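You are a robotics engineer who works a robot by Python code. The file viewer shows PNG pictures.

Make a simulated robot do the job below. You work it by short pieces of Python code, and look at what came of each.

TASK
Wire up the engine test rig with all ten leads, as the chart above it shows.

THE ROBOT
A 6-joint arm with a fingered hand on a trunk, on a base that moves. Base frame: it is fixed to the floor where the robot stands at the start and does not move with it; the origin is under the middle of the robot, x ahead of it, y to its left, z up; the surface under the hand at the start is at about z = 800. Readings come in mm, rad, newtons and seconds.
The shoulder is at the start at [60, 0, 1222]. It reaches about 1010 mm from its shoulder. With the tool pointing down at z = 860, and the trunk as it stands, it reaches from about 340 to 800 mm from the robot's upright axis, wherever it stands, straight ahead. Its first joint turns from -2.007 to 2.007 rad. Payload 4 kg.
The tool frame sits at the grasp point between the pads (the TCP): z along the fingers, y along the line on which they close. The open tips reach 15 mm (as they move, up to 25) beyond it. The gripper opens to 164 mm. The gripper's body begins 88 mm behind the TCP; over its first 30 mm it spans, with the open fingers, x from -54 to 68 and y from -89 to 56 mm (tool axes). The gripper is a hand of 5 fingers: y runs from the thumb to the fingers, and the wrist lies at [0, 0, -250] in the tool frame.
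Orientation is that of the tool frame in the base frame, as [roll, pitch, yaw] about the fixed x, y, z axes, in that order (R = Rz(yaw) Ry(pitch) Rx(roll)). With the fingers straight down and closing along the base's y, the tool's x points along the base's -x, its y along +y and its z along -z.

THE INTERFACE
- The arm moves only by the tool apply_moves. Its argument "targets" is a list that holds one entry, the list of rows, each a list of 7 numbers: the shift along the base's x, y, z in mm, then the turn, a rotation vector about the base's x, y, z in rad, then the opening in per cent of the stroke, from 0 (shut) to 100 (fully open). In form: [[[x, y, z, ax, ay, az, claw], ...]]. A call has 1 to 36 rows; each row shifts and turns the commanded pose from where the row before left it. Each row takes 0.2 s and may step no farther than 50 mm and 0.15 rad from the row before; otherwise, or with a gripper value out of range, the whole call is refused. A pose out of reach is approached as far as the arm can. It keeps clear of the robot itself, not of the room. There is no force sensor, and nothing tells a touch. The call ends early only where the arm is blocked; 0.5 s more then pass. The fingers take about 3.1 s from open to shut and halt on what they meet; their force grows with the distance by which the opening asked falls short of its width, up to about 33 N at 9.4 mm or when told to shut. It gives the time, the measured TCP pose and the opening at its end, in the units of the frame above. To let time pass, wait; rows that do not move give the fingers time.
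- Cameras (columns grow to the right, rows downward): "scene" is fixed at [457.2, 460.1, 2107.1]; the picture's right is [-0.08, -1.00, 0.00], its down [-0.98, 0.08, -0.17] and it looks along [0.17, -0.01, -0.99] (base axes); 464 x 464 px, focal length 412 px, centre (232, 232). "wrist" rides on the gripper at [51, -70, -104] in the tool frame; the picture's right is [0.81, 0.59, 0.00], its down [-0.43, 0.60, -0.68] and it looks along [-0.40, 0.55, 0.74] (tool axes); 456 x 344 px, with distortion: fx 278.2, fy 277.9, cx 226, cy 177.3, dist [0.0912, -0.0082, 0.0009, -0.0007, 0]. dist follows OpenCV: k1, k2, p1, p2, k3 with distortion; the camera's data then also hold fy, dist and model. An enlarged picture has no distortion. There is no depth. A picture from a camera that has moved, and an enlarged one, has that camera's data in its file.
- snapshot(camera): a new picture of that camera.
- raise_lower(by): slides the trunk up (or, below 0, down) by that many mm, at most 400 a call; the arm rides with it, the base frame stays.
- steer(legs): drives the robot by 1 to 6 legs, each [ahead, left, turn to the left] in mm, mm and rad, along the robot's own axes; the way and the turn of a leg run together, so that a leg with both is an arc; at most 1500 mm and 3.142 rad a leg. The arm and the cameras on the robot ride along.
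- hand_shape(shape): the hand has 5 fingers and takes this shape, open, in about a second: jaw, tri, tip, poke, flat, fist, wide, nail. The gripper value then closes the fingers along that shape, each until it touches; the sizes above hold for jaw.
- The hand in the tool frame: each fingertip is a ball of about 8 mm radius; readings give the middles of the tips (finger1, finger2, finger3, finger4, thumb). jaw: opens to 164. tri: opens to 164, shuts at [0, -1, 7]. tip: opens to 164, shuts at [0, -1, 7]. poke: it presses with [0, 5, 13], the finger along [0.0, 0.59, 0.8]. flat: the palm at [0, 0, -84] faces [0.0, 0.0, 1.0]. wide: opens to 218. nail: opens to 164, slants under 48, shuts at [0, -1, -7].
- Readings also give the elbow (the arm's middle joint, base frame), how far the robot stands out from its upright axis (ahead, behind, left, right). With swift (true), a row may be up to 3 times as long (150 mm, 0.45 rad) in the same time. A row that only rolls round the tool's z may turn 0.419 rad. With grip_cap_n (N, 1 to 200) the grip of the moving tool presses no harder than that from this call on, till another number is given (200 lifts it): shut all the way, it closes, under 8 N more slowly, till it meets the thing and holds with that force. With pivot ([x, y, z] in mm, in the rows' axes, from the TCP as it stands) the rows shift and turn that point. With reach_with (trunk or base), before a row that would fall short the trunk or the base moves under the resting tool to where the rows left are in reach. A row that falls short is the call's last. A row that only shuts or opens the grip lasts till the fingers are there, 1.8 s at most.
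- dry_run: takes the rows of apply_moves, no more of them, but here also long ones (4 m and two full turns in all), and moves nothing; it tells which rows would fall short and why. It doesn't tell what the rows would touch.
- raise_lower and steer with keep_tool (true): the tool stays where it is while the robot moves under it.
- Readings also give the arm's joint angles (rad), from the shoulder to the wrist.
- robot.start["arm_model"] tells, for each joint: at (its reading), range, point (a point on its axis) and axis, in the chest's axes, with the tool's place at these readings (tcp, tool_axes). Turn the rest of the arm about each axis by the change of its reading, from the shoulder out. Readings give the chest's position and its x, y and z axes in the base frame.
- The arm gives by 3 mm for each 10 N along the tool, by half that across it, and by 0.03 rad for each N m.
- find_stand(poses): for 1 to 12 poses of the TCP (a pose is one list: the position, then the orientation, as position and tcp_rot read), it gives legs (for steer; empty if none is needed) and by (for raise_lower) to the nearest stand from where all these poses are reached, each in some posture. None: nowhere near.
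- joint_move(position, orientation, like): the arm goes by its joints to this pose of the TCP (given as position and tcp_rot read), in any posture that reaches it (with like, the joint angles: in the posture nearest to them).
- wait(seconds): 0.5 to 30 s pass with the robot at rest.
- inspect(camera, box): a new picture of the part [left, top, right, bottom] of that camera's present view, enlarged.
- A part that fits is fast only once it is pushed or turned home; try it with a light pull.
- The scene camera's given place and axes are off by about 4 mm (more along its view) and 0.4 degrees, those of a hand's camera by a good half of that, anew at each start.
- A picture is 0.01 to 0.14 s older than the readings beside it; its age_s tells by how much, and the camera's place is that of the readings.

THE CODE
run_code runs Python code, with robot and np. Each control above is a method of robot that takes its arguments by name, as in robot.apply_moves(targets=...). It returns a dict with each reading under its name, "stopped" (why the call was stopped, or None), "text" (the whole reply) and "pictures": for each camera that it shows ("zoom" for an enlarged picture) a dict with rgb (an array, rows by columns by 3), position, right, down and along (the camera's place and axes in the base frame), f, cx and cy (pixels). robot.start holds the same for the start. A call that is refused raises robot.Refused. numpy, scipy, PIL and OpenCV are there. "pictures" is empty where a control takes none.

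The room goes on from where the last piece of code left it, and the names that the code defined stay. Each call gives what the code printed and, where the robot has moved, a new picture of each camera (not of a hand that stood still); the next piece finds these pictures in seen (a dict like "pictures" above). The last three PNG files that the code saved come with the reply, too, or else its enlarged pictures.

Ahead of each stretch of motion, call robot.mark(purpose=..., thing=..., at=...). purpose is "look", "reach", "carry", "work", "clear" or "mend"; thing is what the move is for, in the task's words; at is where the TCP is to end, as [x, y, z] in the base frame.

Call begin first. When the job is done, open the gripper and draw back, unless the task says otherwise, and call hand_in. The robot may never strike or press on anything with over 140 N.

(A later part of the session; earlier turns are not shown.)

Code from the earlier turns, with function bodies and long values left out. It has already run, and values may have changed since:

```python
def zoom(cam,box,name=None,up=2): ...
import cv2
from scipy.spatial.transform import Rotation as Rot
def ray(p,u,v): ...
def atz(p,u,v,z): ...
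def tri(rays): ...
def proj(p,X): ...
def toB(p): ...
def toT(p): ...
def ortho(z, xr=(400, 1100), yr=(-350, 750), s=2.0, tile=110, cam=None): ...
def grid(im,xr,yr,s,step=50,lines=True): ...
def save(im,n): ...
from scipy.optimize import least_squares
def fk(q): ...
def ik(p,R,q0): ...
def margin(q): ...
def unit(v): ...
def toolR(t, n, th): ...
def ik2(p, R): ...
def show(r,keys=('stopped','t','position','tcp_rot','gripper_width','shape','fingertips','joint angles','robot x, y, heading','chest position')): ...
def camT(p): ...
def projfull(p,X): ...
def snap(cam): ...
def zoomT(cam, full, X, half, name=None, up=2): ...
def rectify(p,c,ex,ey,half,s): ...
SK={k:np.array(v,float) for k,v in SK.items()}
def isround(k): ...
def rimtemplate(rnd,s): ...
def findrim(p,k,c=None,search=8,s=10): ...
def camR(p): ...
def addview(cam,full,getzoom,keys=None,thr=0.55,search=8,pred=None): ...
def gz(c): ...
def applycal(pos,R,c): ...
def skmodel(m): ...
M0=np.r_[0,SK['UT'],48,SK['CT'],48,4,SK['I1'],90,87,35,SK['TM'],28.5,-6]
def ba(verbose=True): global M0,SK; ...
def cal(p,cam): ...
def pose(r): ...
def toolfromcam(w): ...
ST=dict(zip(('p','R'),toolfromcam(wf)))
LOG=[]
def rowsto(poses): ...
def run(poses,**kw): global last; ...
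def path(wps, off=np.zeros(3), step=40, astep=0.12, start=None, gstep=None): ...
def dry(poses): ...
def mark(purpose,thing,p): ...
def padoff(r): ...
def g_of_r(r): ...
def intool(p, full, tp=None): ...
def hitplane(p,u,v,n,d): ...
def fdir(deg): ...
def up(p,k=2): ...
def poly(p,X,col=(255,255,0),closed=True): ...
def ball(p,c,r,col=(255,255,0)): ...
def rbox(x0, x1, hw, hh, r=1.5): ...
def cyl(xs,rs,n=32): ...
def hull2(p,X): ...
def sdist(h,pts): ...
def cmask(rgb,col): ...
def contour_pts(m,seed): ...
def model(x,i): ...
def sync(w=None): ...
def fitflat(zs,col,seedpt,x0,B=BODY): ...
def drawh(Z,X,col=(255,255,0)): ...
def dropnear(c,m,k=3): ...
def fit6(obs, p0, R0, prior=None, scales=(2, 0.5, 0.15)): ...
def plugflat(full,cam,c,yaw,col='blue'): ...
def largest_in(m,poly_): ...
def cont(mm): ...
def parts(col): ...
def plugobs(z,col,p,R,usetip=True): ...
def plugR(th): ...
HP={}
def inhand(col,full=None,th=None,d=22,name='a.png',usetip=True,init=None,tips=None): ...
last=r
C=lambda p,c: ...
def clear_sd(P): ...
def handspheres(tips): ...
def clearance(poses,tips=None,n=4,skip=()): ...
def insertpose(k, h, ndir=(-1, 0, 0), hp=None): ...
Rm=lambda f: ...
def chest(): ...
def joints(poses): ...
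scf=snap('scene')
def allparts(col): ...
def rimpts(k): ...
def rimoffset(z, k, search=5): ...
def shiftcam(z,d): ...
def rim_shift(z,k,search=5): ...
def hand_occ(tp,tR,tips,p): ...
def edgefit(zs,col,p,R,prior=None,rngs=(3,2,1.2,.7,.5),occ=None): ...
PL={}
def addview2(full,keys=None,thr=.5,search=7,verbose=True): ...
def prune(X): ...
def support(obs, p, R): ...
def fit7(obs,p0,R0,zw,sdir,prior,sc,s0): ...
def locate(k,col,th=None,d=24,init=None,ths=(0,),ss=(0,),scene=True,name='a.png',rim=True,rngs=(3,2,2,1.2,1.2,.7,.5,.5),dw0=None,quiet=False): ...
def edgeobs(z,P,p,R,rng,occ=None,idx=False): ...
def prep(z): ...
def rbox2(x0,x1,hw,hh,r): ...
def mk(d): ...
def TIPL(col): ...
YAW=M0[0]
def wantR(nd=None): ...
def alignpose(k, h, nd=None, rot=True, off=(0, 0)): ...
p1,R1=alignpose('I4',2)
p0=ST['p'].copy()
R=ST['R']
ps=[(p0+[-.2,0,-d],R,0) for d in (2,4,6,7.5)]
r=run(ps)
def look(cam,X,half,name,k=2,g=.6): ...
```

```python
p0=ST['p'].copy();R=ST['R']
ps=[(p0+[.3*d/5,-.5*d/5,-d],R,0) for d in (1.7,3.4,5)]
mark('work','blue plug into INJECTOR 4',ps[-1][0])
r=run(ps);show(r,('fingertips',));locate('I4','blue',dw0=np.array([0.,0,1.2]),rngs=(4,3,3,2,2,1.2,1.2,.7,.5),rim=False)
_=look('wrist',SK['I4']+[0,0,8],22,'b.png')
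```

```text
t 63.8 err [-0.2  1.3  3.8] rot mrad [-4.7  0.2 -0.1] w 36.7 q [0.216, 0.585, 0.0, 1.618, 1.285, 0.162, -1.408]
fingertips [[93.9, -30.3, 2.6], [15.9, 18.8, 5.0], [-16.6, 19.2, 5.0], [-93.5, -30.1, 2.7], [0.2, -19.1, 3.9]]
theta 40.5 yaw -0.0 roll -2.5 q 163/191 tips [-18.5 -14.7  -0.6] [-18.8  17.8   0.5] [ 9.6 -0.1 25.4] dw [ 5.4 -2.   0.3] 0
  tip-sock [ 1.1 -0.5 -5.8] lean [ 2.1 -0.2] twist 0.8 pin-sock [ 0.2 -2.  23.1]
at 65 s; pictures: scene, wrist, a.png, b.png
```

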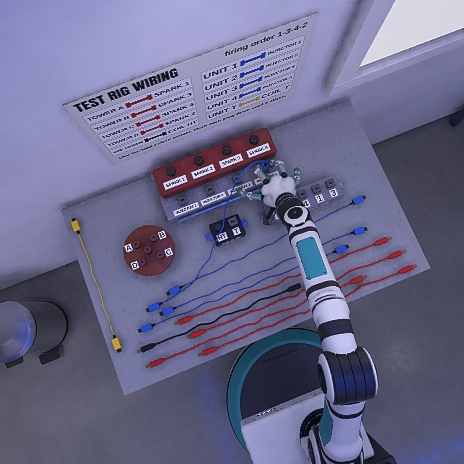

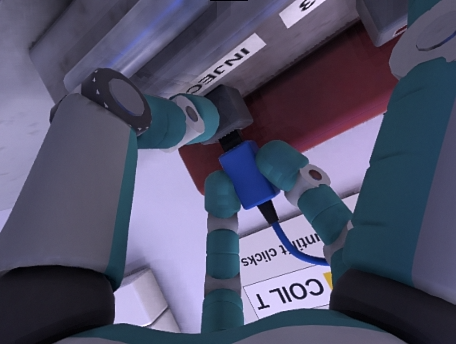

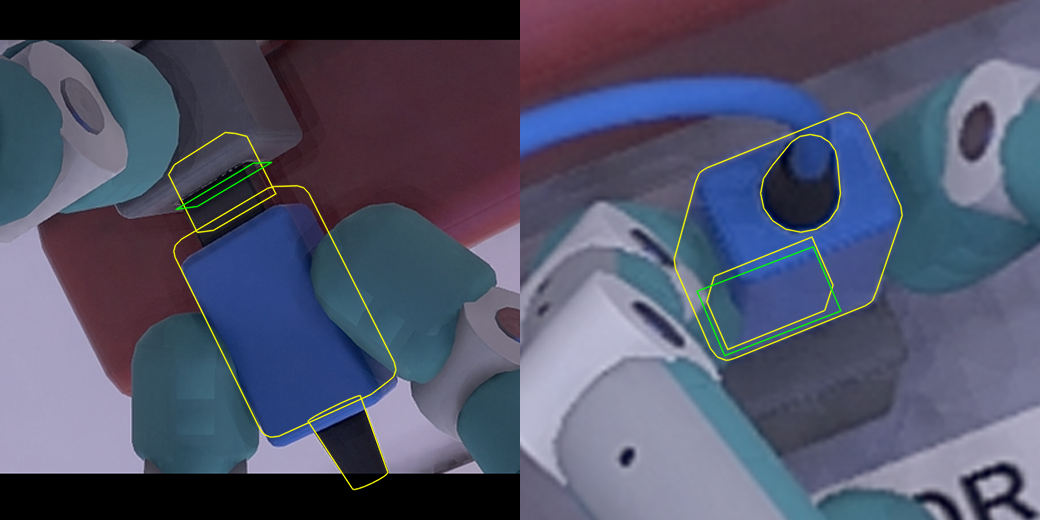

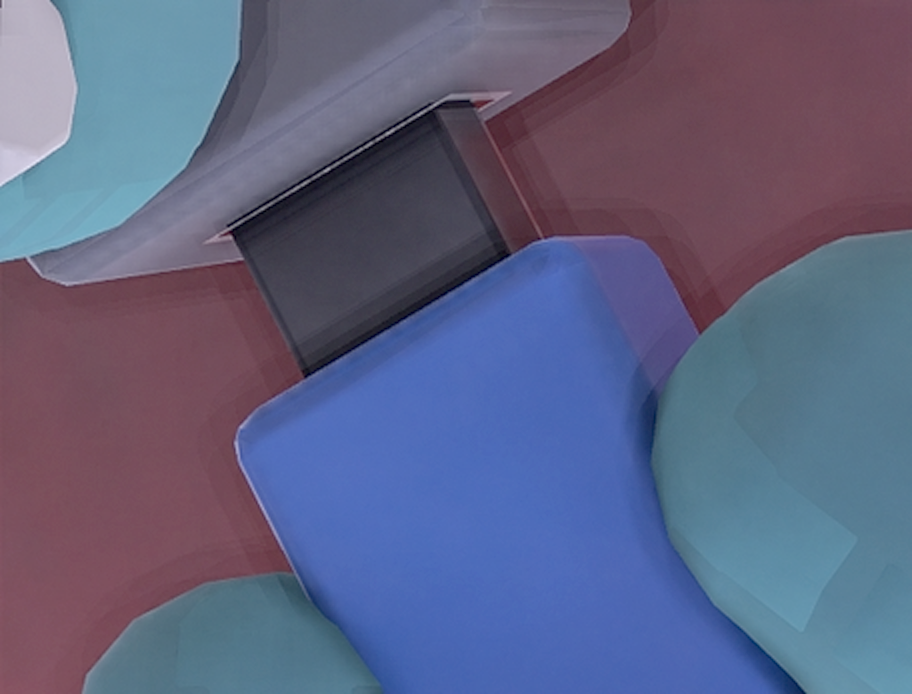

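```python
p0=ST['p'].copy();R=ST['R']
ps=[(p0+[d,0,0],R,0) for d in (2,4)]
mark('work','blue plug into INJECTOR 4',ps[-1][0])
r=run(ps);show(r,('fingertips',))
def sockinit(k,depth,nd=None):
    tp,tR=toolfromcam(snap('wrist'));Rp=wantR(nd);p=SK[k]+[0,0,TIPL(HP['col'])-depth];return tR.T@(p-tp),tR.T@Rp
locate('I4','blue',init=sockinit('I4',3),rim=False)
_=look('wrist',SK['I4']+[0,0,8],22,'b.png')
```

```text
t 66.1 err [-0.7 -0.6  2.8] rot mrad [-1.7  0.1  1.9] w 34.9 q [0.216, 0.595, 0.0, 1.6, 1.251, 0.166, -1.375]
fingertips [[93.9, -29.9, 3.0], [16.7, 18.1, 4.5], [-15.3, 17.9, 4.2], [-93.5, -30.1, 2.7], [-0.8, -18.7, 4.0]]
theta 37.4 yaw -1.4 roll -7.2 q 180/224 tips [-16.1 -17.4   2.4] [-15.4  14.3   6.7] [13.2 -3.6 27. ] dw [-1.1  0.4  0.2] 0
  tip-sock [ 0.2 -0.9 -2.3] lean [-1.  -1.4] twist 5.6 pin-sock [-4.   0.8 23.8]
at 68 s; pictures: scene, wrist, a.png, b.png
```

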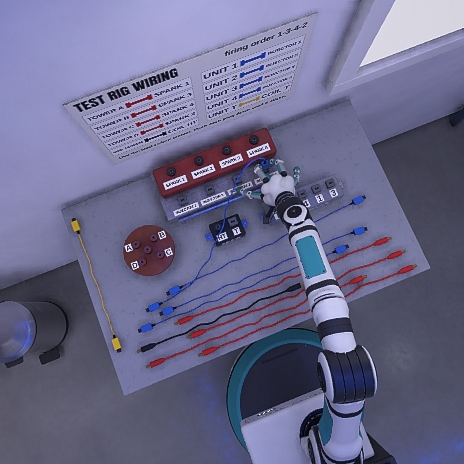

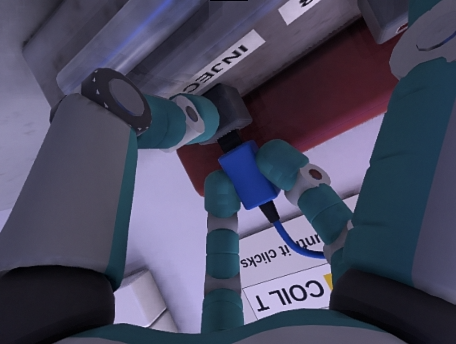

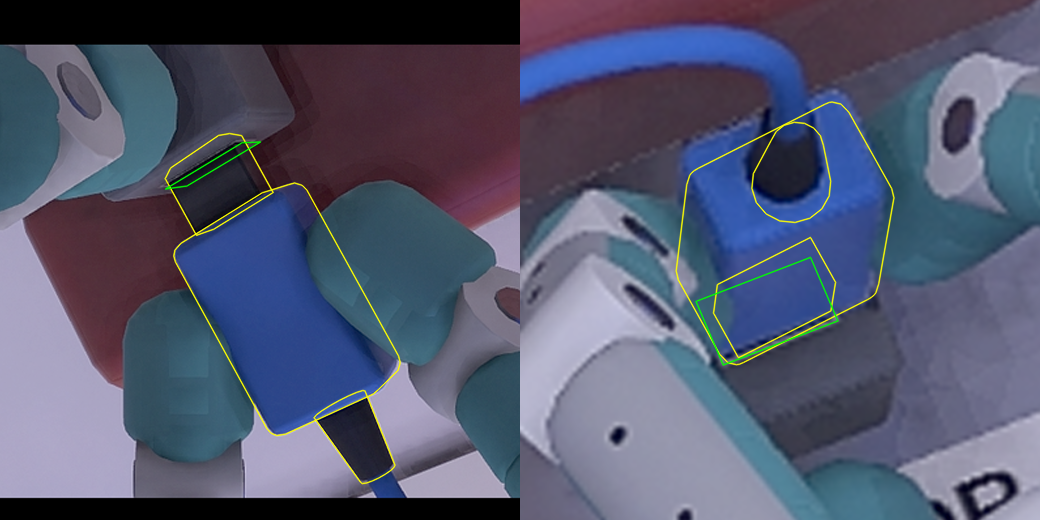

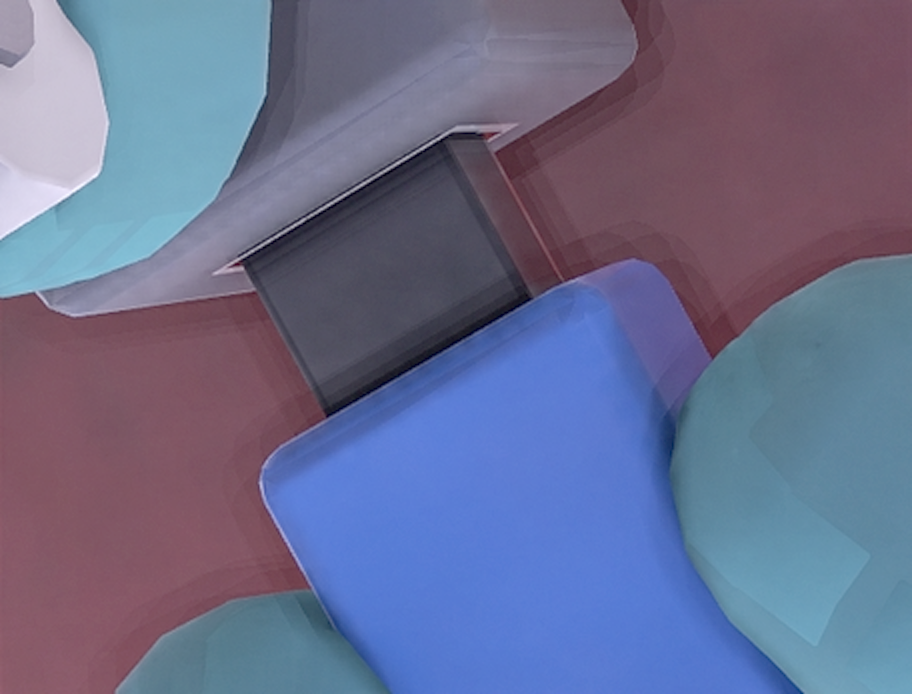

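```python
p0=ST['p'].copy();R=ST['R']
r=run([(p0,R,0)]*4,grip_cap_n=12);show(r,('fingertips',))
def multistart(k,depths=(3,),leans=(-8,-4,0,4,8),nd=None,**kw):
    tp,tR=toolfromcam(snap('wrist'));best=None;L=TIPL(HP['col'])
    for dp in depths:
      for a in leans:
        Rp=wantR(nd);Rp=Rot.from_rotvec(Rp[:,1]*np.radians(a)).as_matrix()@Rp;p=SK[k]-[0,0,dp]-Rp[:,0]*L
        locate(k,HP['col'],init=(tR.T@(p-tp),tR.T@Rp),quiet=True,name=None,rngs=(2.5,2,1.2,.7),**kw)
        if best is None or PL['q']>best[0]: best=(PL['q'],HP['p'].copy(),HP['R'].copy())
    locate(k,HP['col'],init=best[1:],rngs=(1.2,.7,.5),**kw)
multistart('I4',leans=(-6,0,6),rim=False)
_=look('wrist',SK['I4']+[0,0,8],22,'b.png')
```

```text
t 70.8 err [-0.9  0.3  3.4] rot mrad [-3.7 -1.9  1.9] w 31.6 q [0.216, 0.593, 0.0, 1.6, 1.255, 0.166, -1.379]
fingertips [[89.9, -28.5, 5.1], [15.2, 14.6, 5.2], [-13.8, 13.8, 3.3], [-90.4, -29.0, 4.6], [0.5, -12.2, 0.5]]
theta 40.7 yaw -0.4 roll -0.3 q 175/228 tips [-14.5 -15.5   2.8] [-15.   13.4   4.9] [ 2.8 -1.1 23.9] dw [ 0.3 -0.1 -0. ] 0
  tip-sock [ 0.3  0.4 -3. ] lean [ 2.5 -0.6] twist -1.3 pin-sock [-4.6  1.8 21.9]
at 74 s; pictures: scene, wrist, a.png, b.png
```

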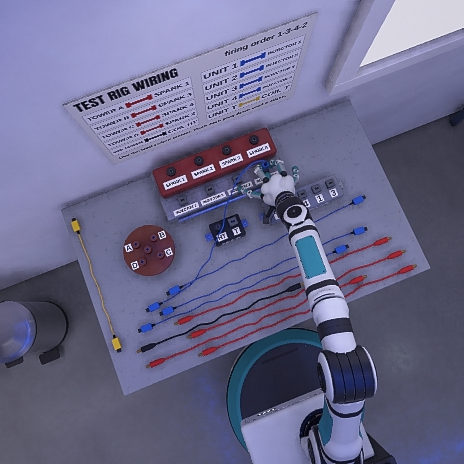

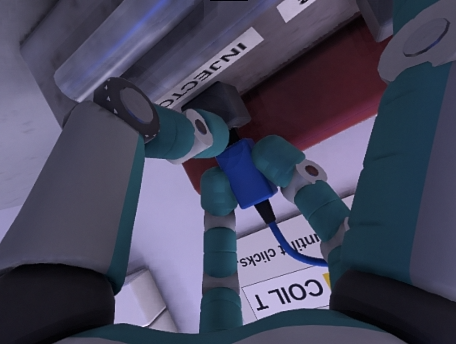

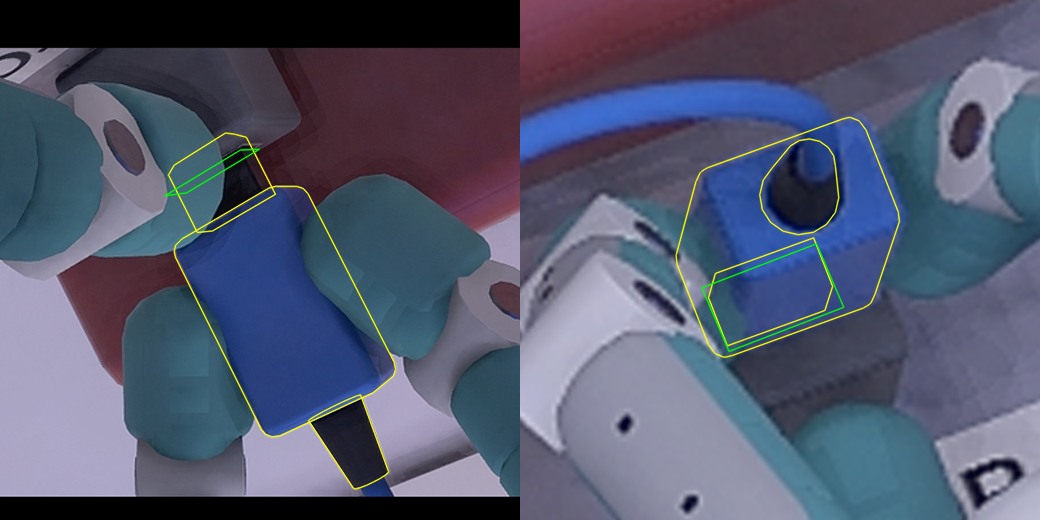

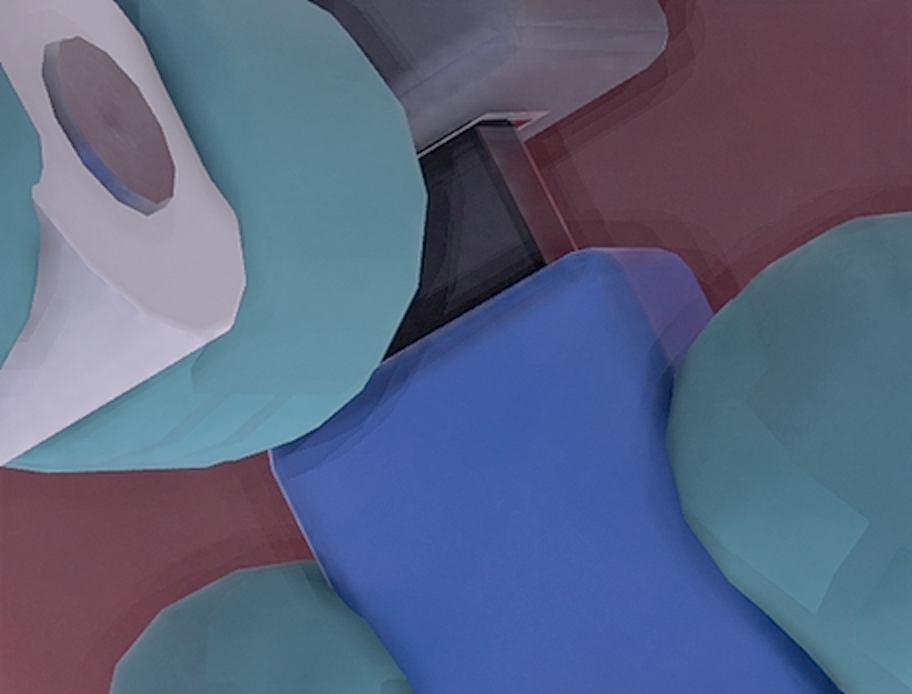

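```python
p0=ST['p'].copy();R=ST['R']
ps=[(p0+[1*d/5,0,-d],R,0) for d in (1.7,3.4,5)]
mark('work','blue plug into INJECTOR 4',ps[-1][0])
r=run(ps);show(r,('fingertips',))
multistart('I4',depths=(3,7),leans=(0,),rim=False)
_=look('wrist',SK['I4']+[0,0,8],22,'b.png')
```

```text
t 75.0 err [-1.2 -0.3  5.8] rot mrad [ 3.3 -2.   3.9] w 31.6 q [0.218, 0.602, 0.0, 1.595, 1.279, 0.169, -1.4]
fingertips [[89.7, -26.9, 5.1], [15.1, 14.0, 4.0], [-13.8, 13.8, 3.3], [-88.7, -29.1, 4.6], [0.5, -12.2, 0.5]]
theta 38.2 yaw -0.1 roll 0.4 q 207/215 tips [-14.1 -15.4   4.2] [-14.3  13.5   4.6] [ 4.3 -0.7 23. ] dw [-0.5  0.2  0.1] 0
  tip-sock [ 0.4 -0.2 -5.4] lean [-0.   0.2] twist -2.0 pin-sock [-4.   0.8 19.1]
at 77 s; pictures: scene, wrist, a.png, b.png
```

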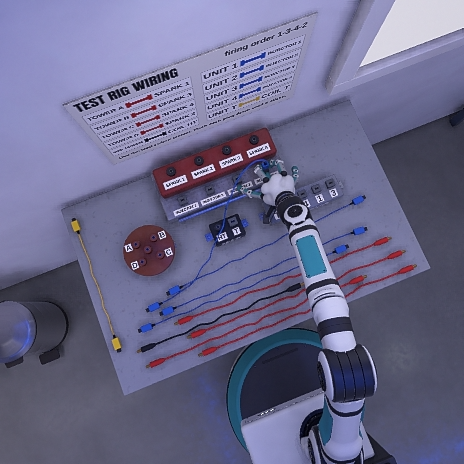

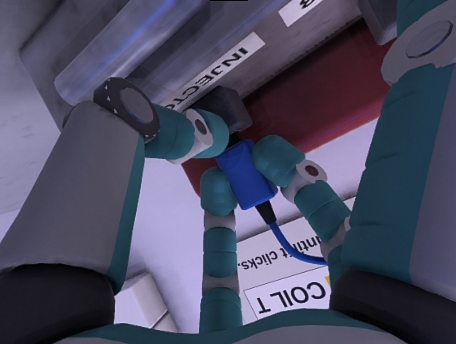

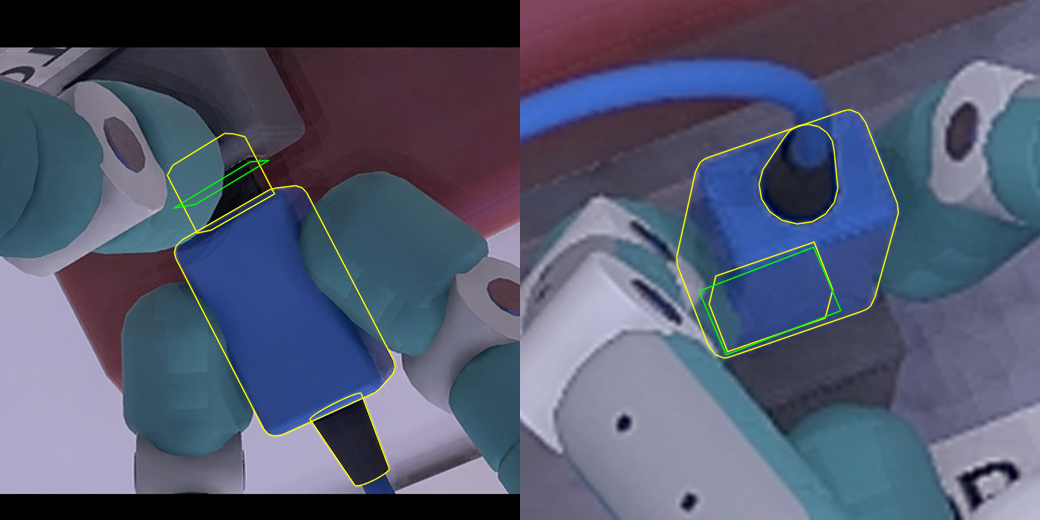

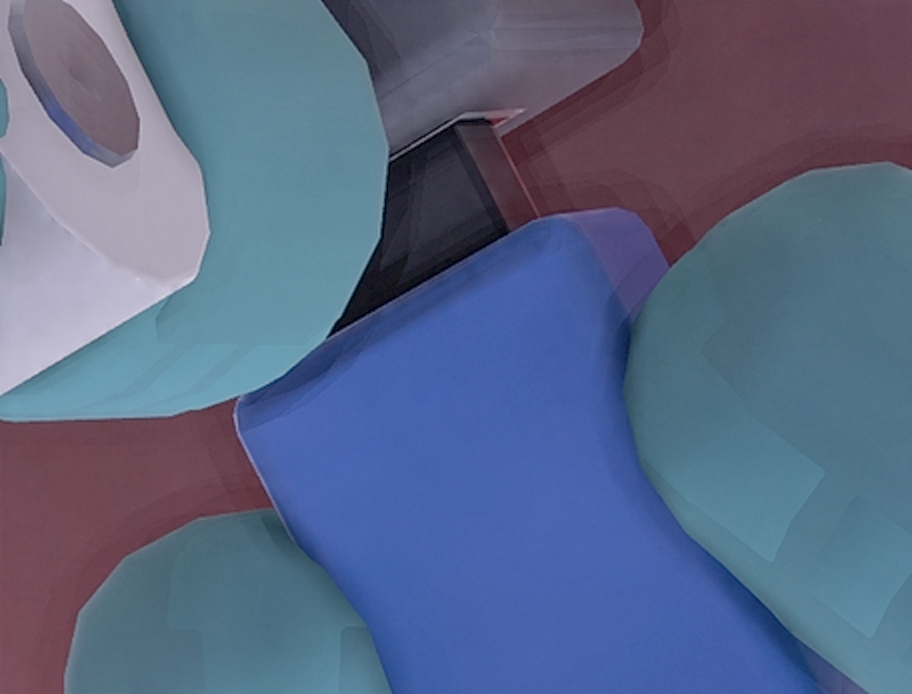

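```python
p0=ST['p'].copy();R=ST['R']
ps=[(p0+[1*d/7,0,-d],R,0) for d in (2,4,5.5,7)]
mark('work','blue plug into INJECTOR 4',ps[-1][0])
r=run(ps);show(r,('fingertips',))
multistart('I4',depths=(7,10),leans=(0,),rim=False)
_=look('wrist',SK['I4']+[0,0,8],22,'b.png')
```

```text
t 78.5 err [-1.2 -0.4  9.3] rot mrad [18.3 -3.4  4.9] w 31.6 q [0.223, 0.613, 0.0, 1.593, 1.34, 0.183, -1.456]
fingertips [[91.5, -24.4, 5.8], [16.5, 14.0, 4.9], [-13.8, 13.8, 3.3], [-88.7, -29.1, 4.6], [0.5, -12.2, 0.5]]
theta 40.0 yaw -0.1 roll -0.1 q 180/217 tips [ -9.7 -16.6   3.3] [-10.5  13.7   4.7] [ 7.6 -0.7 23.5] dw [ 1.  -0.4 -0.1] 0
  tip-sock [ 0.4 -1.5 -5.7] lean [1.9 0.9] twist -1.2 pin-sock [-4.2 -0.3 14.6]
at 81 s; pictures: scene, wrist, a.png, b.png
```

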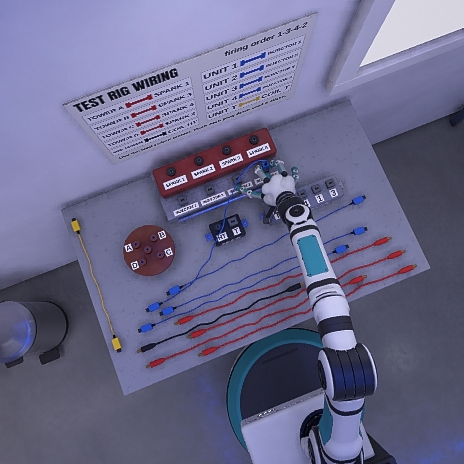

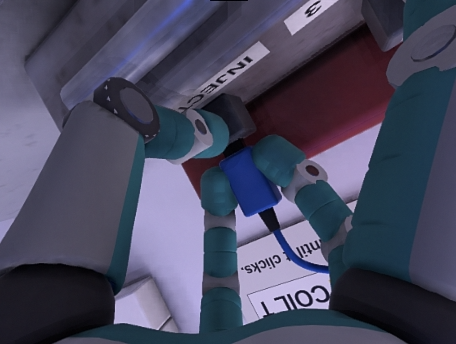

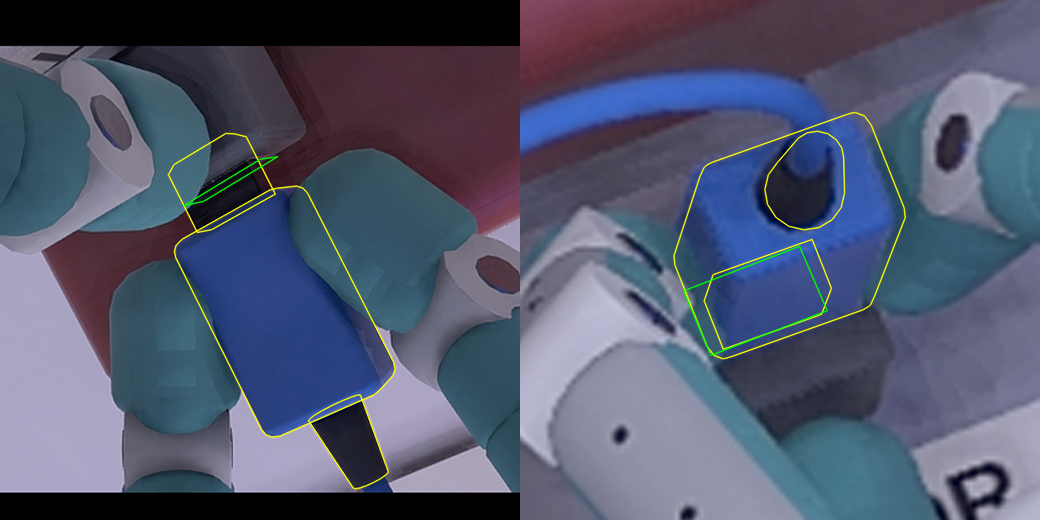

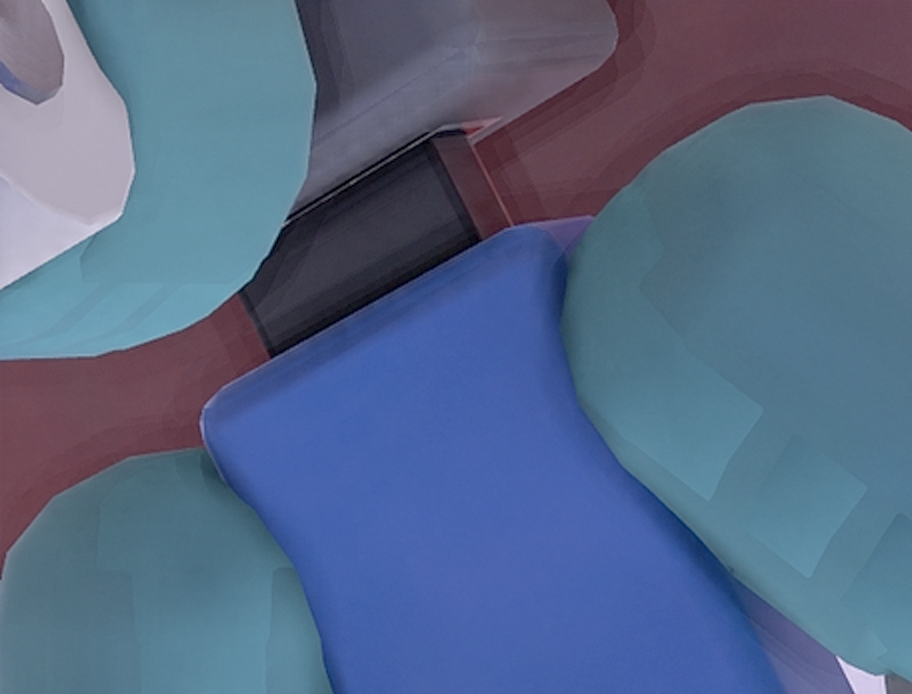

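```python
print(toolfromcam(LOG[-7][4])[0]-LOG[-7][0],toolfromcam(LOG[-8][4])[0]-LOG[-8][0])
p0=ST['p'].copy();R=ST['R']
ps=[(p0+[0,0,4],R,g_of_r(27)),(p0+[-2,0,5],R,g_of_r(31)),(p0+[-5,0,5],R,g_of_r(35)),(p0+[-5,0,5],R,g_of_r(35))]
mark('work','blue plug into INJECTOR 4',ps[-1][0])
r=run(ps);show(r,('fingertips',))
multistart('I4',depths=(6,),leans=(0,),rim=False)
```

```text
Traceback (most recent call last):
  File "code49", line 2, in <module>
    print(toolfromcam(LOG[-7][4])[0]-LOG[-7][0],toolfromcam(LOG[-8][4])[0]-LOG[-8][0])
          ~~~~~~~~~~~^^^^^^^^^^^^
  File "code14", line 6, in toolfromcam
    R=camR(w)@CAMR.T; return np.array(w['position'])-R@CAMP,R
      ~~~~^^^
  File "code11", line 22, in camR
    R=np.stack([p['right'],p['down'],p['along']],1);U,_,V=np.linalg.svd(R);return U@V
                ~^^^^^^^^^
TypeError: 'NoneType' object is not subscriptable
at 81 s; pictures: none, as the robot has not moved
```

```python
for l in LOG: print(l[2]-l[0],end=' ')
p0=ST['p'].copy();R=ST['R']
ps=[(p0+[0,0,4],R,g_of_r(27)),(p0+[-2,0,5],R,g_of_r(31)),(p0+[-5,0,5],R,g_of_r(35)),(p0+[-5,0,5],R,g_of_r(35))]
mark('work','blue plug into INJECTOR 4',ps[-1][0])
r=run(ps);show(r,('fingertips',))
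multistart('I4',depths=(6,),leans=(0,),rim=False)
```

```text
[ 0.2 -0.2 -1.2] [ 0.1 -1.7  2. ] [ 0.1 -0.6  2.3] [0.3 0.3 4.5] [-1.6  0.1  3. ] [-0.6  0.1  2.8] [-1.2  1.4  2.5] [ 0.4 -0.3  1.8] [-1.  -0.6  3.4] [-0.2  1.3  3.8] [-0.7 -0.6  2.8] [-0.9  0.3  3.4] [-1.2 -0.3  5.8] [-1.2 -0.4  9.3] t 82.2 err [-0.1 -1.3  6.7] rot mrad [-5.8 -5.8 -0.1] w 56.1 q [0.216, 0.595, 0.0, 1.609, 1.332, 0.161, -1.457]
fingertips [[115.1, -38.9, -13.7], [21.0, 29.6, 7.5], [-20.1, 28.4, 7.3], [-112.7, -37.1, -10.6], [0.5, -28.9, 3.2]]
theta 34.2 yaw 0.6 roll -2.2 q 313/324 tips [-24.  -20.7  -4. ] [-23.5  20.3  -1.6] [21.8 -1.1 33.2] dw [ 1.  -0.4 -0.1] 0
  tip-sock [ 0.1 -0.3 -5.9] lean [-3.9  0.5] twist 0.5 pin-sock [ 5.2 -0.4 27.9]
at 82 s; pictures: scene, wrist, a.png
```

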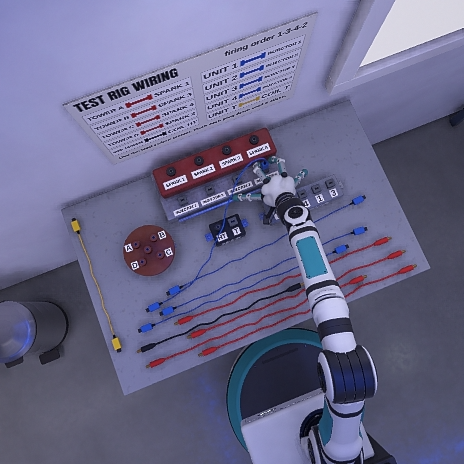

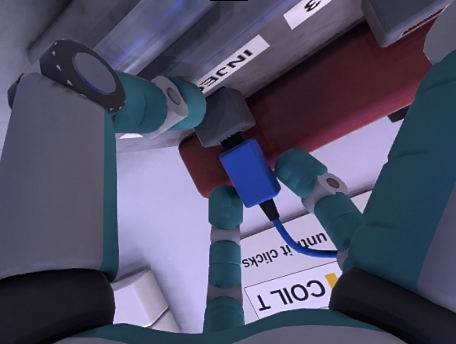

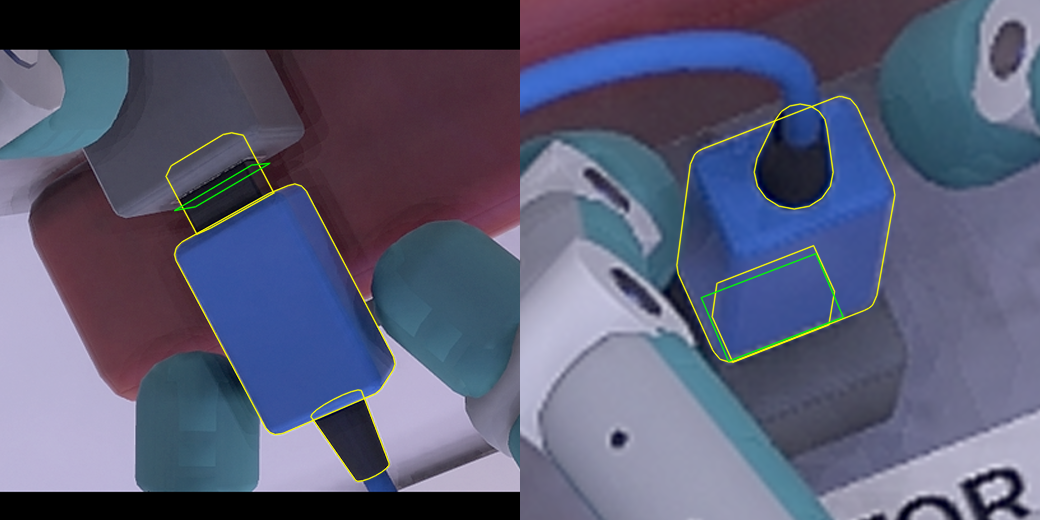

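```python
ERR=np.array([-.3,0,2.8])
ST['p']=ST['p']+ERR;ERR=np.zeros(3)
rear=PL['p']-33*PL['R'][:,0];print(rear-SK['I4'])
Rp=toolR([0,0,-1],[-np.cos(YAW),-np.sin(YAW),0],np.radians(60))
cur=ST['p']+ST['R']@padoff(35)
ps=path([(cur+[-1,0,14],ST['R'],g_of_r(35),8),(rear+[0,0,13],Rp,g_of_r(35),8)],off=padoff(35))
for rr in (30,25,20,20): ps.append((rear+[0,0,11]-Rp@padoff(rr),Rp,g_of_r(rr)))
print(joints(ps),clearance(ps[-2:],tips=[[113,-37,-12],[11.8,16.2,7],[-11.8,16.2,7],[-113,-37,-12],[0,-20,7]]))
mark('work','blue plug into INJECTOR 4',ps[-1][0])
r=run(ps);show(r,('fingertips',))
multistart('I4',depths=(6.5,),leans=(0,4,-4),rim=False)
```

```text
[ 3.1 -0.7 37.3]
{'err': np.float64(0.0), 'margin': np.float64(0.66), 'j6min': np.float64(0.16), 'dq': np.float64(0.59), 'end': [0.2, 0.71, 0.0, 1.17, 0.16, 0.76, -0.3]} [('cover', (23.5, 'f3', 1)), ('I4', (26.3, 'f5', 0)), ('engine', (46.0, 'f5', 1)), ('I3', (48.7, 'f1', 1))]
t 84.9 err [-0.6  0.6 -1.3] rot mrad [2.  2.  2.9] w 28.8 q [0.202, 0.693, 0.0, 1.185, 0.159, 0.756, -0.305]
fingertips [[111.8, -35.7, -10.3], [10.8, 15.0, 5.2], [-12.2, 16.1, 4.9], [-111.6, -36.2, -9.4], [0.2, -19.0, 4.8]]
theta 59.7 yaw -0.4 roll -14.0 q 119/131 tips [-43.6 -12.2   0.6] [-44.3  10.4   5.4] [-26.7  -9.2  31.8] dw [ 0. -0. -0.] 0
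  tip-sock [ 1.7 -1.6 -5.2] lean [-0.5 -0.5] twist 14.0 pin-sock [-1.  -1.  49.1]
at 85 s; pictures: scene, wrist, a.png
```

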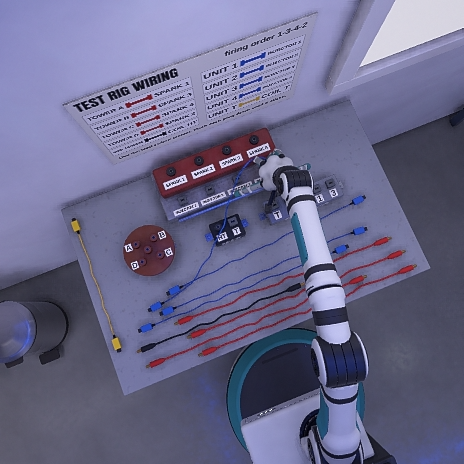

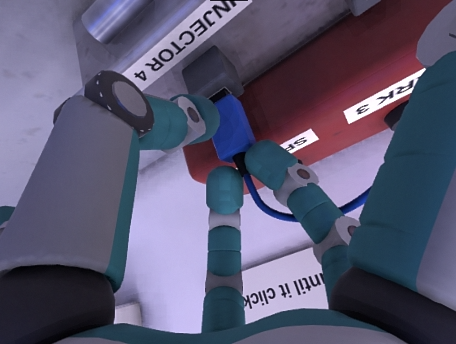

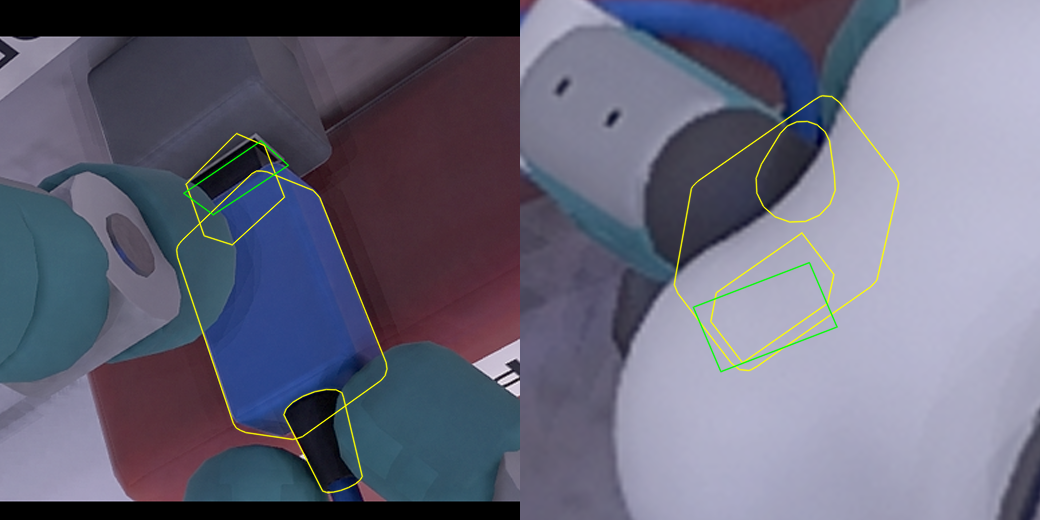

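```python
p0=ST['p'].copy();R=ST['R'];g=ST['g']
ps=[(p0+[0,0,-d],R,g) for d in (3,6,8,10,12)]
mark('work','blue plug into INJECTOR 4',ps[-1][0])
r=run(ps);show(r,('fingertips',))
Z=look('wrist',SK['I4']+[0,0,20],34,'b.png')
Rp=wantR();p=SK['I4']
for X in allparts('blue'): drawh(Z,X@Rp.T+p)
poly(Z,rimpts('I4'),(0,255,0));save(np.clip((Z['rgb']/255.)**.6*255,0,255).astype(np.uint8),'b.png')
```

```text
t 86.4 err [0.5 1.1 6.8] rot mrad [ -1.9 -18.    1.9] w 24.9 q [0.202, 0.695, 0.0, 1.201, 0.166, 0.723, -0.314]
fingertips [[112.0, -37.4, -10.0], [14.3, 20.5, 8.2], [-12.9, 17.5, 8.4], [-112.9, -36.2, -11.3], [0.3, -19.5, 5.8]]
at 86 s; pictures: scene, wrist, b.png
```

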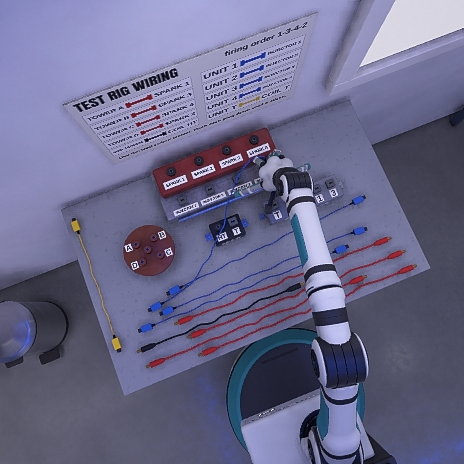

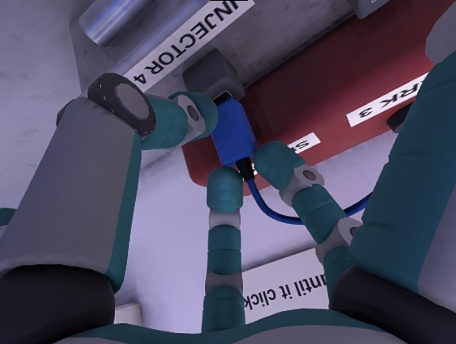

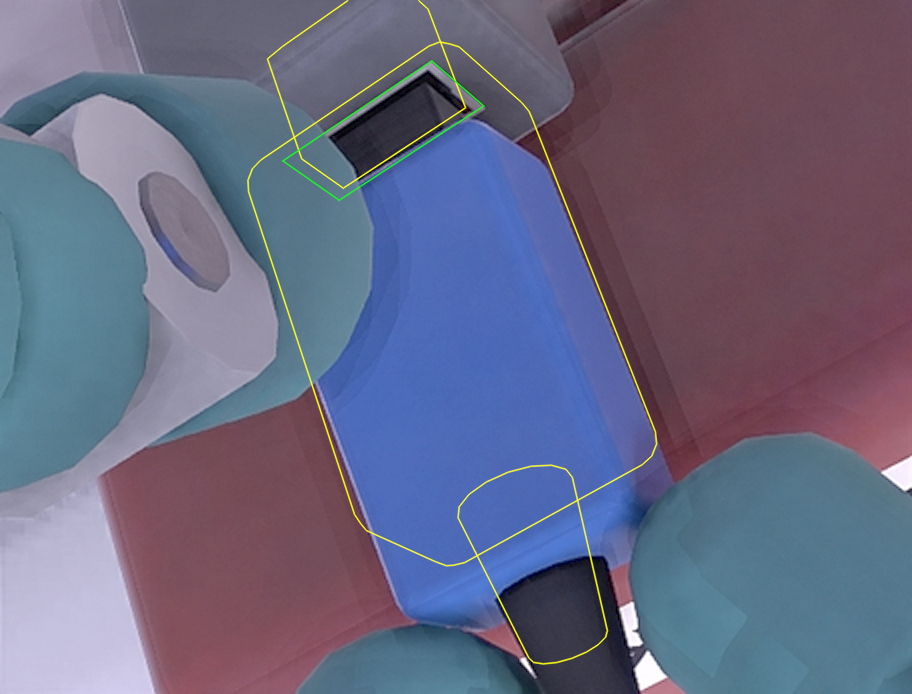

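```python
def seatfit(k,col,depths=(7,),leans=(0,),nd=None,name='a.png',scene=False,dw0=None,verbose=True):
    # plug known to have its tip in the socket: fit depth and lean only
    wf=snap('wrist');tp,tR=toolfromcam(wf);ft=np.array(last['fingertips']);c=SK[k]+[0,0,20];L=TIPL(col)
    zw=cal(zoomT('wrist',cal(wf,'wrist'),c,45),'wrist');dw,sc=rim_shift(cal(zoomT('wrist',cal(wf,'wrist'),SK[k],25),'wrist'),k,2.5)
    if sc<.4: dw=np.zeros(3) if dw0 is None else dw0
    prep(zw);zw=shiftcam(zw,dw);zs=[zw]+([cal(zoomT('scene',cal(scf,'scene'),c,40),'scene')] if scene else [])
    occ=hand_occ(tp+dw,tR,ft,c);P=allparts(col);R0=wantR(nd);best=None
    def M(x):
        R=Rot.from_rotvec([-x[2],x[1],x[3]]).as_matrix()@R0
        return SK[k]+[x[4],x[5],0]-R[:,0]*(L-x[0]),R
    for dp in depths:
      for a in leans:
        x=np.array([dp,np.radians(a),0,0,0,0.])
        for rng in (2.5,2,1.2,.7,.5):
            S=support([o for z in zs for o in edgeobs(z,P,*M(x),rng,occ)],*M(x));s_=rng/3
            def f(x):
                p,R=M(x);res=np.concatenate([((projfull(z,X@R.T+p)-cc)*n).sum(1)*np.linalg.norm(z['position']-p)/z['f'] for z,X,n,cc in S])
                return np.r_[np.sign(res)*s_*np.sqrt(np.log1p((res/s_)**2)),x[3]*20,x[4]*1,x[5]*1]
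            s=least_squares(f,x,x_scale=[1,.03,.03,.03,1,1],max_nfev=20);x=s.x
        q=np.sum(abs(s.fun[:-3])<.2)
        if best is None or q>best[0]: best=(q,len(s.fun)-3,x)
    q,n,x=best;p,R=M(x);F=ft@tR.T+tp+dw;PL.update(p=p,R=R,tp=tp+dw,tR=tR,dw=dw,depth=x[0],pin=(F[1]+F[2])/2,tip=p+R[:,0]*L);HP.update(p=tR.T@(p-tp-dw),R=tR.T@R,col=col)
    if verbose: print('depth %.1f of %d; top leans X %.1f Y %.1f twist %.1f; mouth off'%(x[0],L,*np.degrees(x[1:4])),x[4:],'q',q,n,'rim',round(sc,2),dw,'tips-sock',F[1]-SK[k],F[2]-SK[k])
    ims=[]
    for z in zs:
        Z=dict(z);Z['rgb']=np.clip((z['rgb']/255.)**.6*255,0,255).astype(np.uint8);u,v=projfull(Z,p-R[:,0]*14)[0];h=int((36 if z is zs[0] else 30)*z['f']/np.linalg.norm(z['position']-p));kf=520/(2*h)
        Mx=np.array([[kf,0,260-kf*(u-.5)-.5],[0,kf,260-kf*(v-.5)-.5]]);Z['rgb']=cv2.warpAffine(Z['rgb'],Mx,(520,520),flags=cv2.INTER_CUBIC);Z.update(f=z['f']*kf,cx=260+kf*(z['cx']-u),cy=260+kf*(z['cy']-v))
        for X in P: drawh(Z,X@R.T+p)
        poly(Z,rimpts(k),(0,255,0));ims.append(Z['rgb'])
    if name: save(np.hstack(ims),name)
    return x
seatfit('I4','blue',depths=(6,8),leans=(-4,0,4,8));
```

```text
depth 6.0 of 11; top leans X 9.3 Y -2.2 twist 0.2; mouth off [-0.2 -0.3] q 158 168 rim 0.26 [0. 0. 0.] tips-sock [ 7.  13.4 45.6] [  4.6 -13.8  44. ]
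at 86 s; pictures: a.png
```

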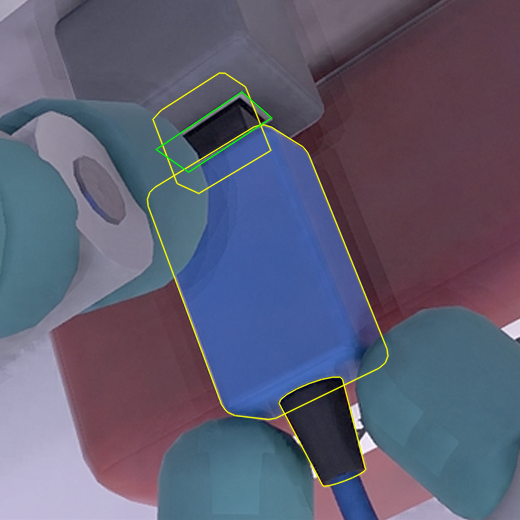

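```python
p0=ST['p'].copy();R=ST['R'];g=ST['g']
ps=[(p0+[-d,0,0],R,g) for d in (1.5,3,4.5,6)]
mark('work','blue plug into INJECTOR 4',ps[-1][0])
r=run(ps);show(r,('fingertips',))
seatfit('I4','blue',depths=(6,8.5,11),leans=(0,4));
```

```text
t 87.7 err [1.6 1.2 5.2] rot mrad [ -4. -13.   1.] w 24.1 q [0.202, 0.682, 0.0, 1.227, 0.168, 0.712, -0.318]
fingertips [[112.0, -37.4, -10.0], [13.0, 15.3, 7.4], [-11.0, 14.7, 5.5], [-112.9, -36.2, -11.3], [0.3, -19.5, 5.8]]
depth 12.1 of 11; top leans X -3.2 Y 0.0 twist 0.3; mouth off [-0.2  0.1] q 150 154 rim 0 [0. 0. 0.] tips-sock [-3.  13.7 40.5] [ -4.5 -10.3  41.8]
at 88 s; pictures: scene, wrist, a.png
```

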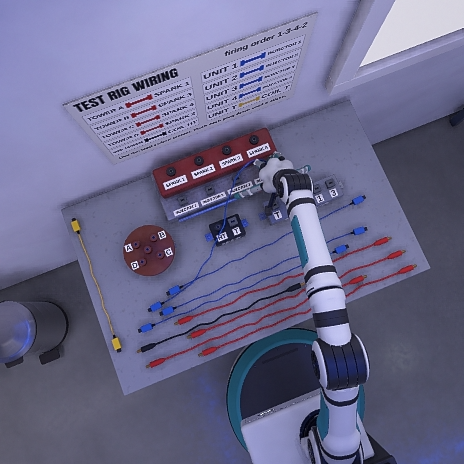

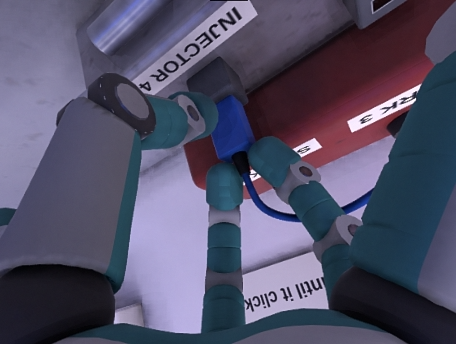

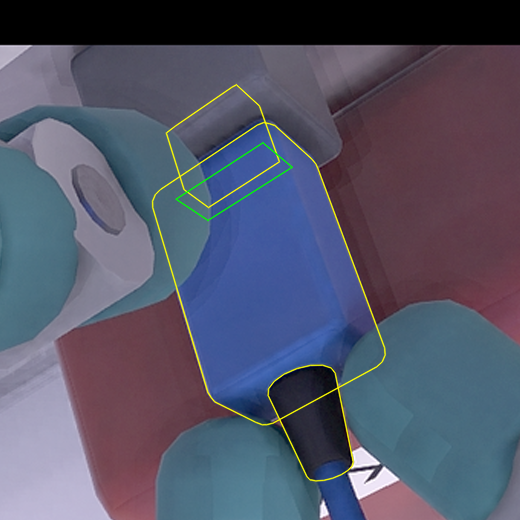

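```python
p0=ST['p'].copy();R=ST['R'];s=SK['I4']
ps=[(p0+[1,0,5],R,g_of_r(20)),(p0+[2,0,7],R,g_of_r(24))]
ps+=[(s+[0,0,h]-R@padoff(rr),R,g_of_r(rr)) for h,rr in((43,29),(41,34),(33,35),(25,35),(24,32))]
ps+=[(s+[0,0,24]-R@np.array([0,19.5,5.2]),R,g_of_r(26))]*2+[(s+[0,0,24]-R@np.array([0,19.5,5.2]),R,0)]
mark('work','light pull on the plug in INJECTOR 4',ps[-1][0])
r=run(ps,grip_cap_n=5);show(r,('fingertips',))
seatfit('I4','blue',depths=(11,),leans=(0,),name='b.png');
p0=ST['p'].copy()
r=run([(p0+[0,0,d],R,0) for d in (2,4,6)]);show(r,('fingertips',))
seatfit('I4','blue',depths=(6,11),leans=(0,));
```

```text
t 94.9 err [ 0.6  0.1 -1.3] rot mrad [-4.  -0.  -1.1] w 31.8 q [0.202, 0.702, 0.0, 1.239, 0.166, 0.693, -0.319]
fingertips [[92.9, -30.2, 3.6], [16.8, 21.5, 6.9], [-15.1, 17.9, 6.3], [-92.6, -29.9, 2.9], [0.0, -17.8, 4.0]]
depth 11.6 of 11; top leans X -5.5 Y 1.3 twist -0.1; mouth off [-0.1 -0.5] q 126 139 rim 0 [0. 0. 0.] tips-sock [ 2.3 16.3 22.5] [ -1.  -15.6  21.4]
t 96.9 err [ 0.9  0.4 -3. ] rot mrad [-3.   5.   0.9] w 30.0 q [0.202, 0.702, 0.0, 1.23, 0.162, 0.705, -0.316]
fingertips [[92.9, -30.2, 3.6], [17.7, 19.0, 5.8], [-14.8, 17.1, 5.6], [-92.6, -29.9, 2.9], [-0.3, -17.4, 3.9]]
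depth 12.7 of 11; top leans X -4.7 Y 1.3 twist 0.7; mouth off [0.1 0.4] q 129 136 rim 0 [0. 0. 0.] tips-sock [-0.4 18.1 25.3] [ -2.1 -14.4  24.6]
at 97 s; pictures: scene, wrist, b.png, a.png
```

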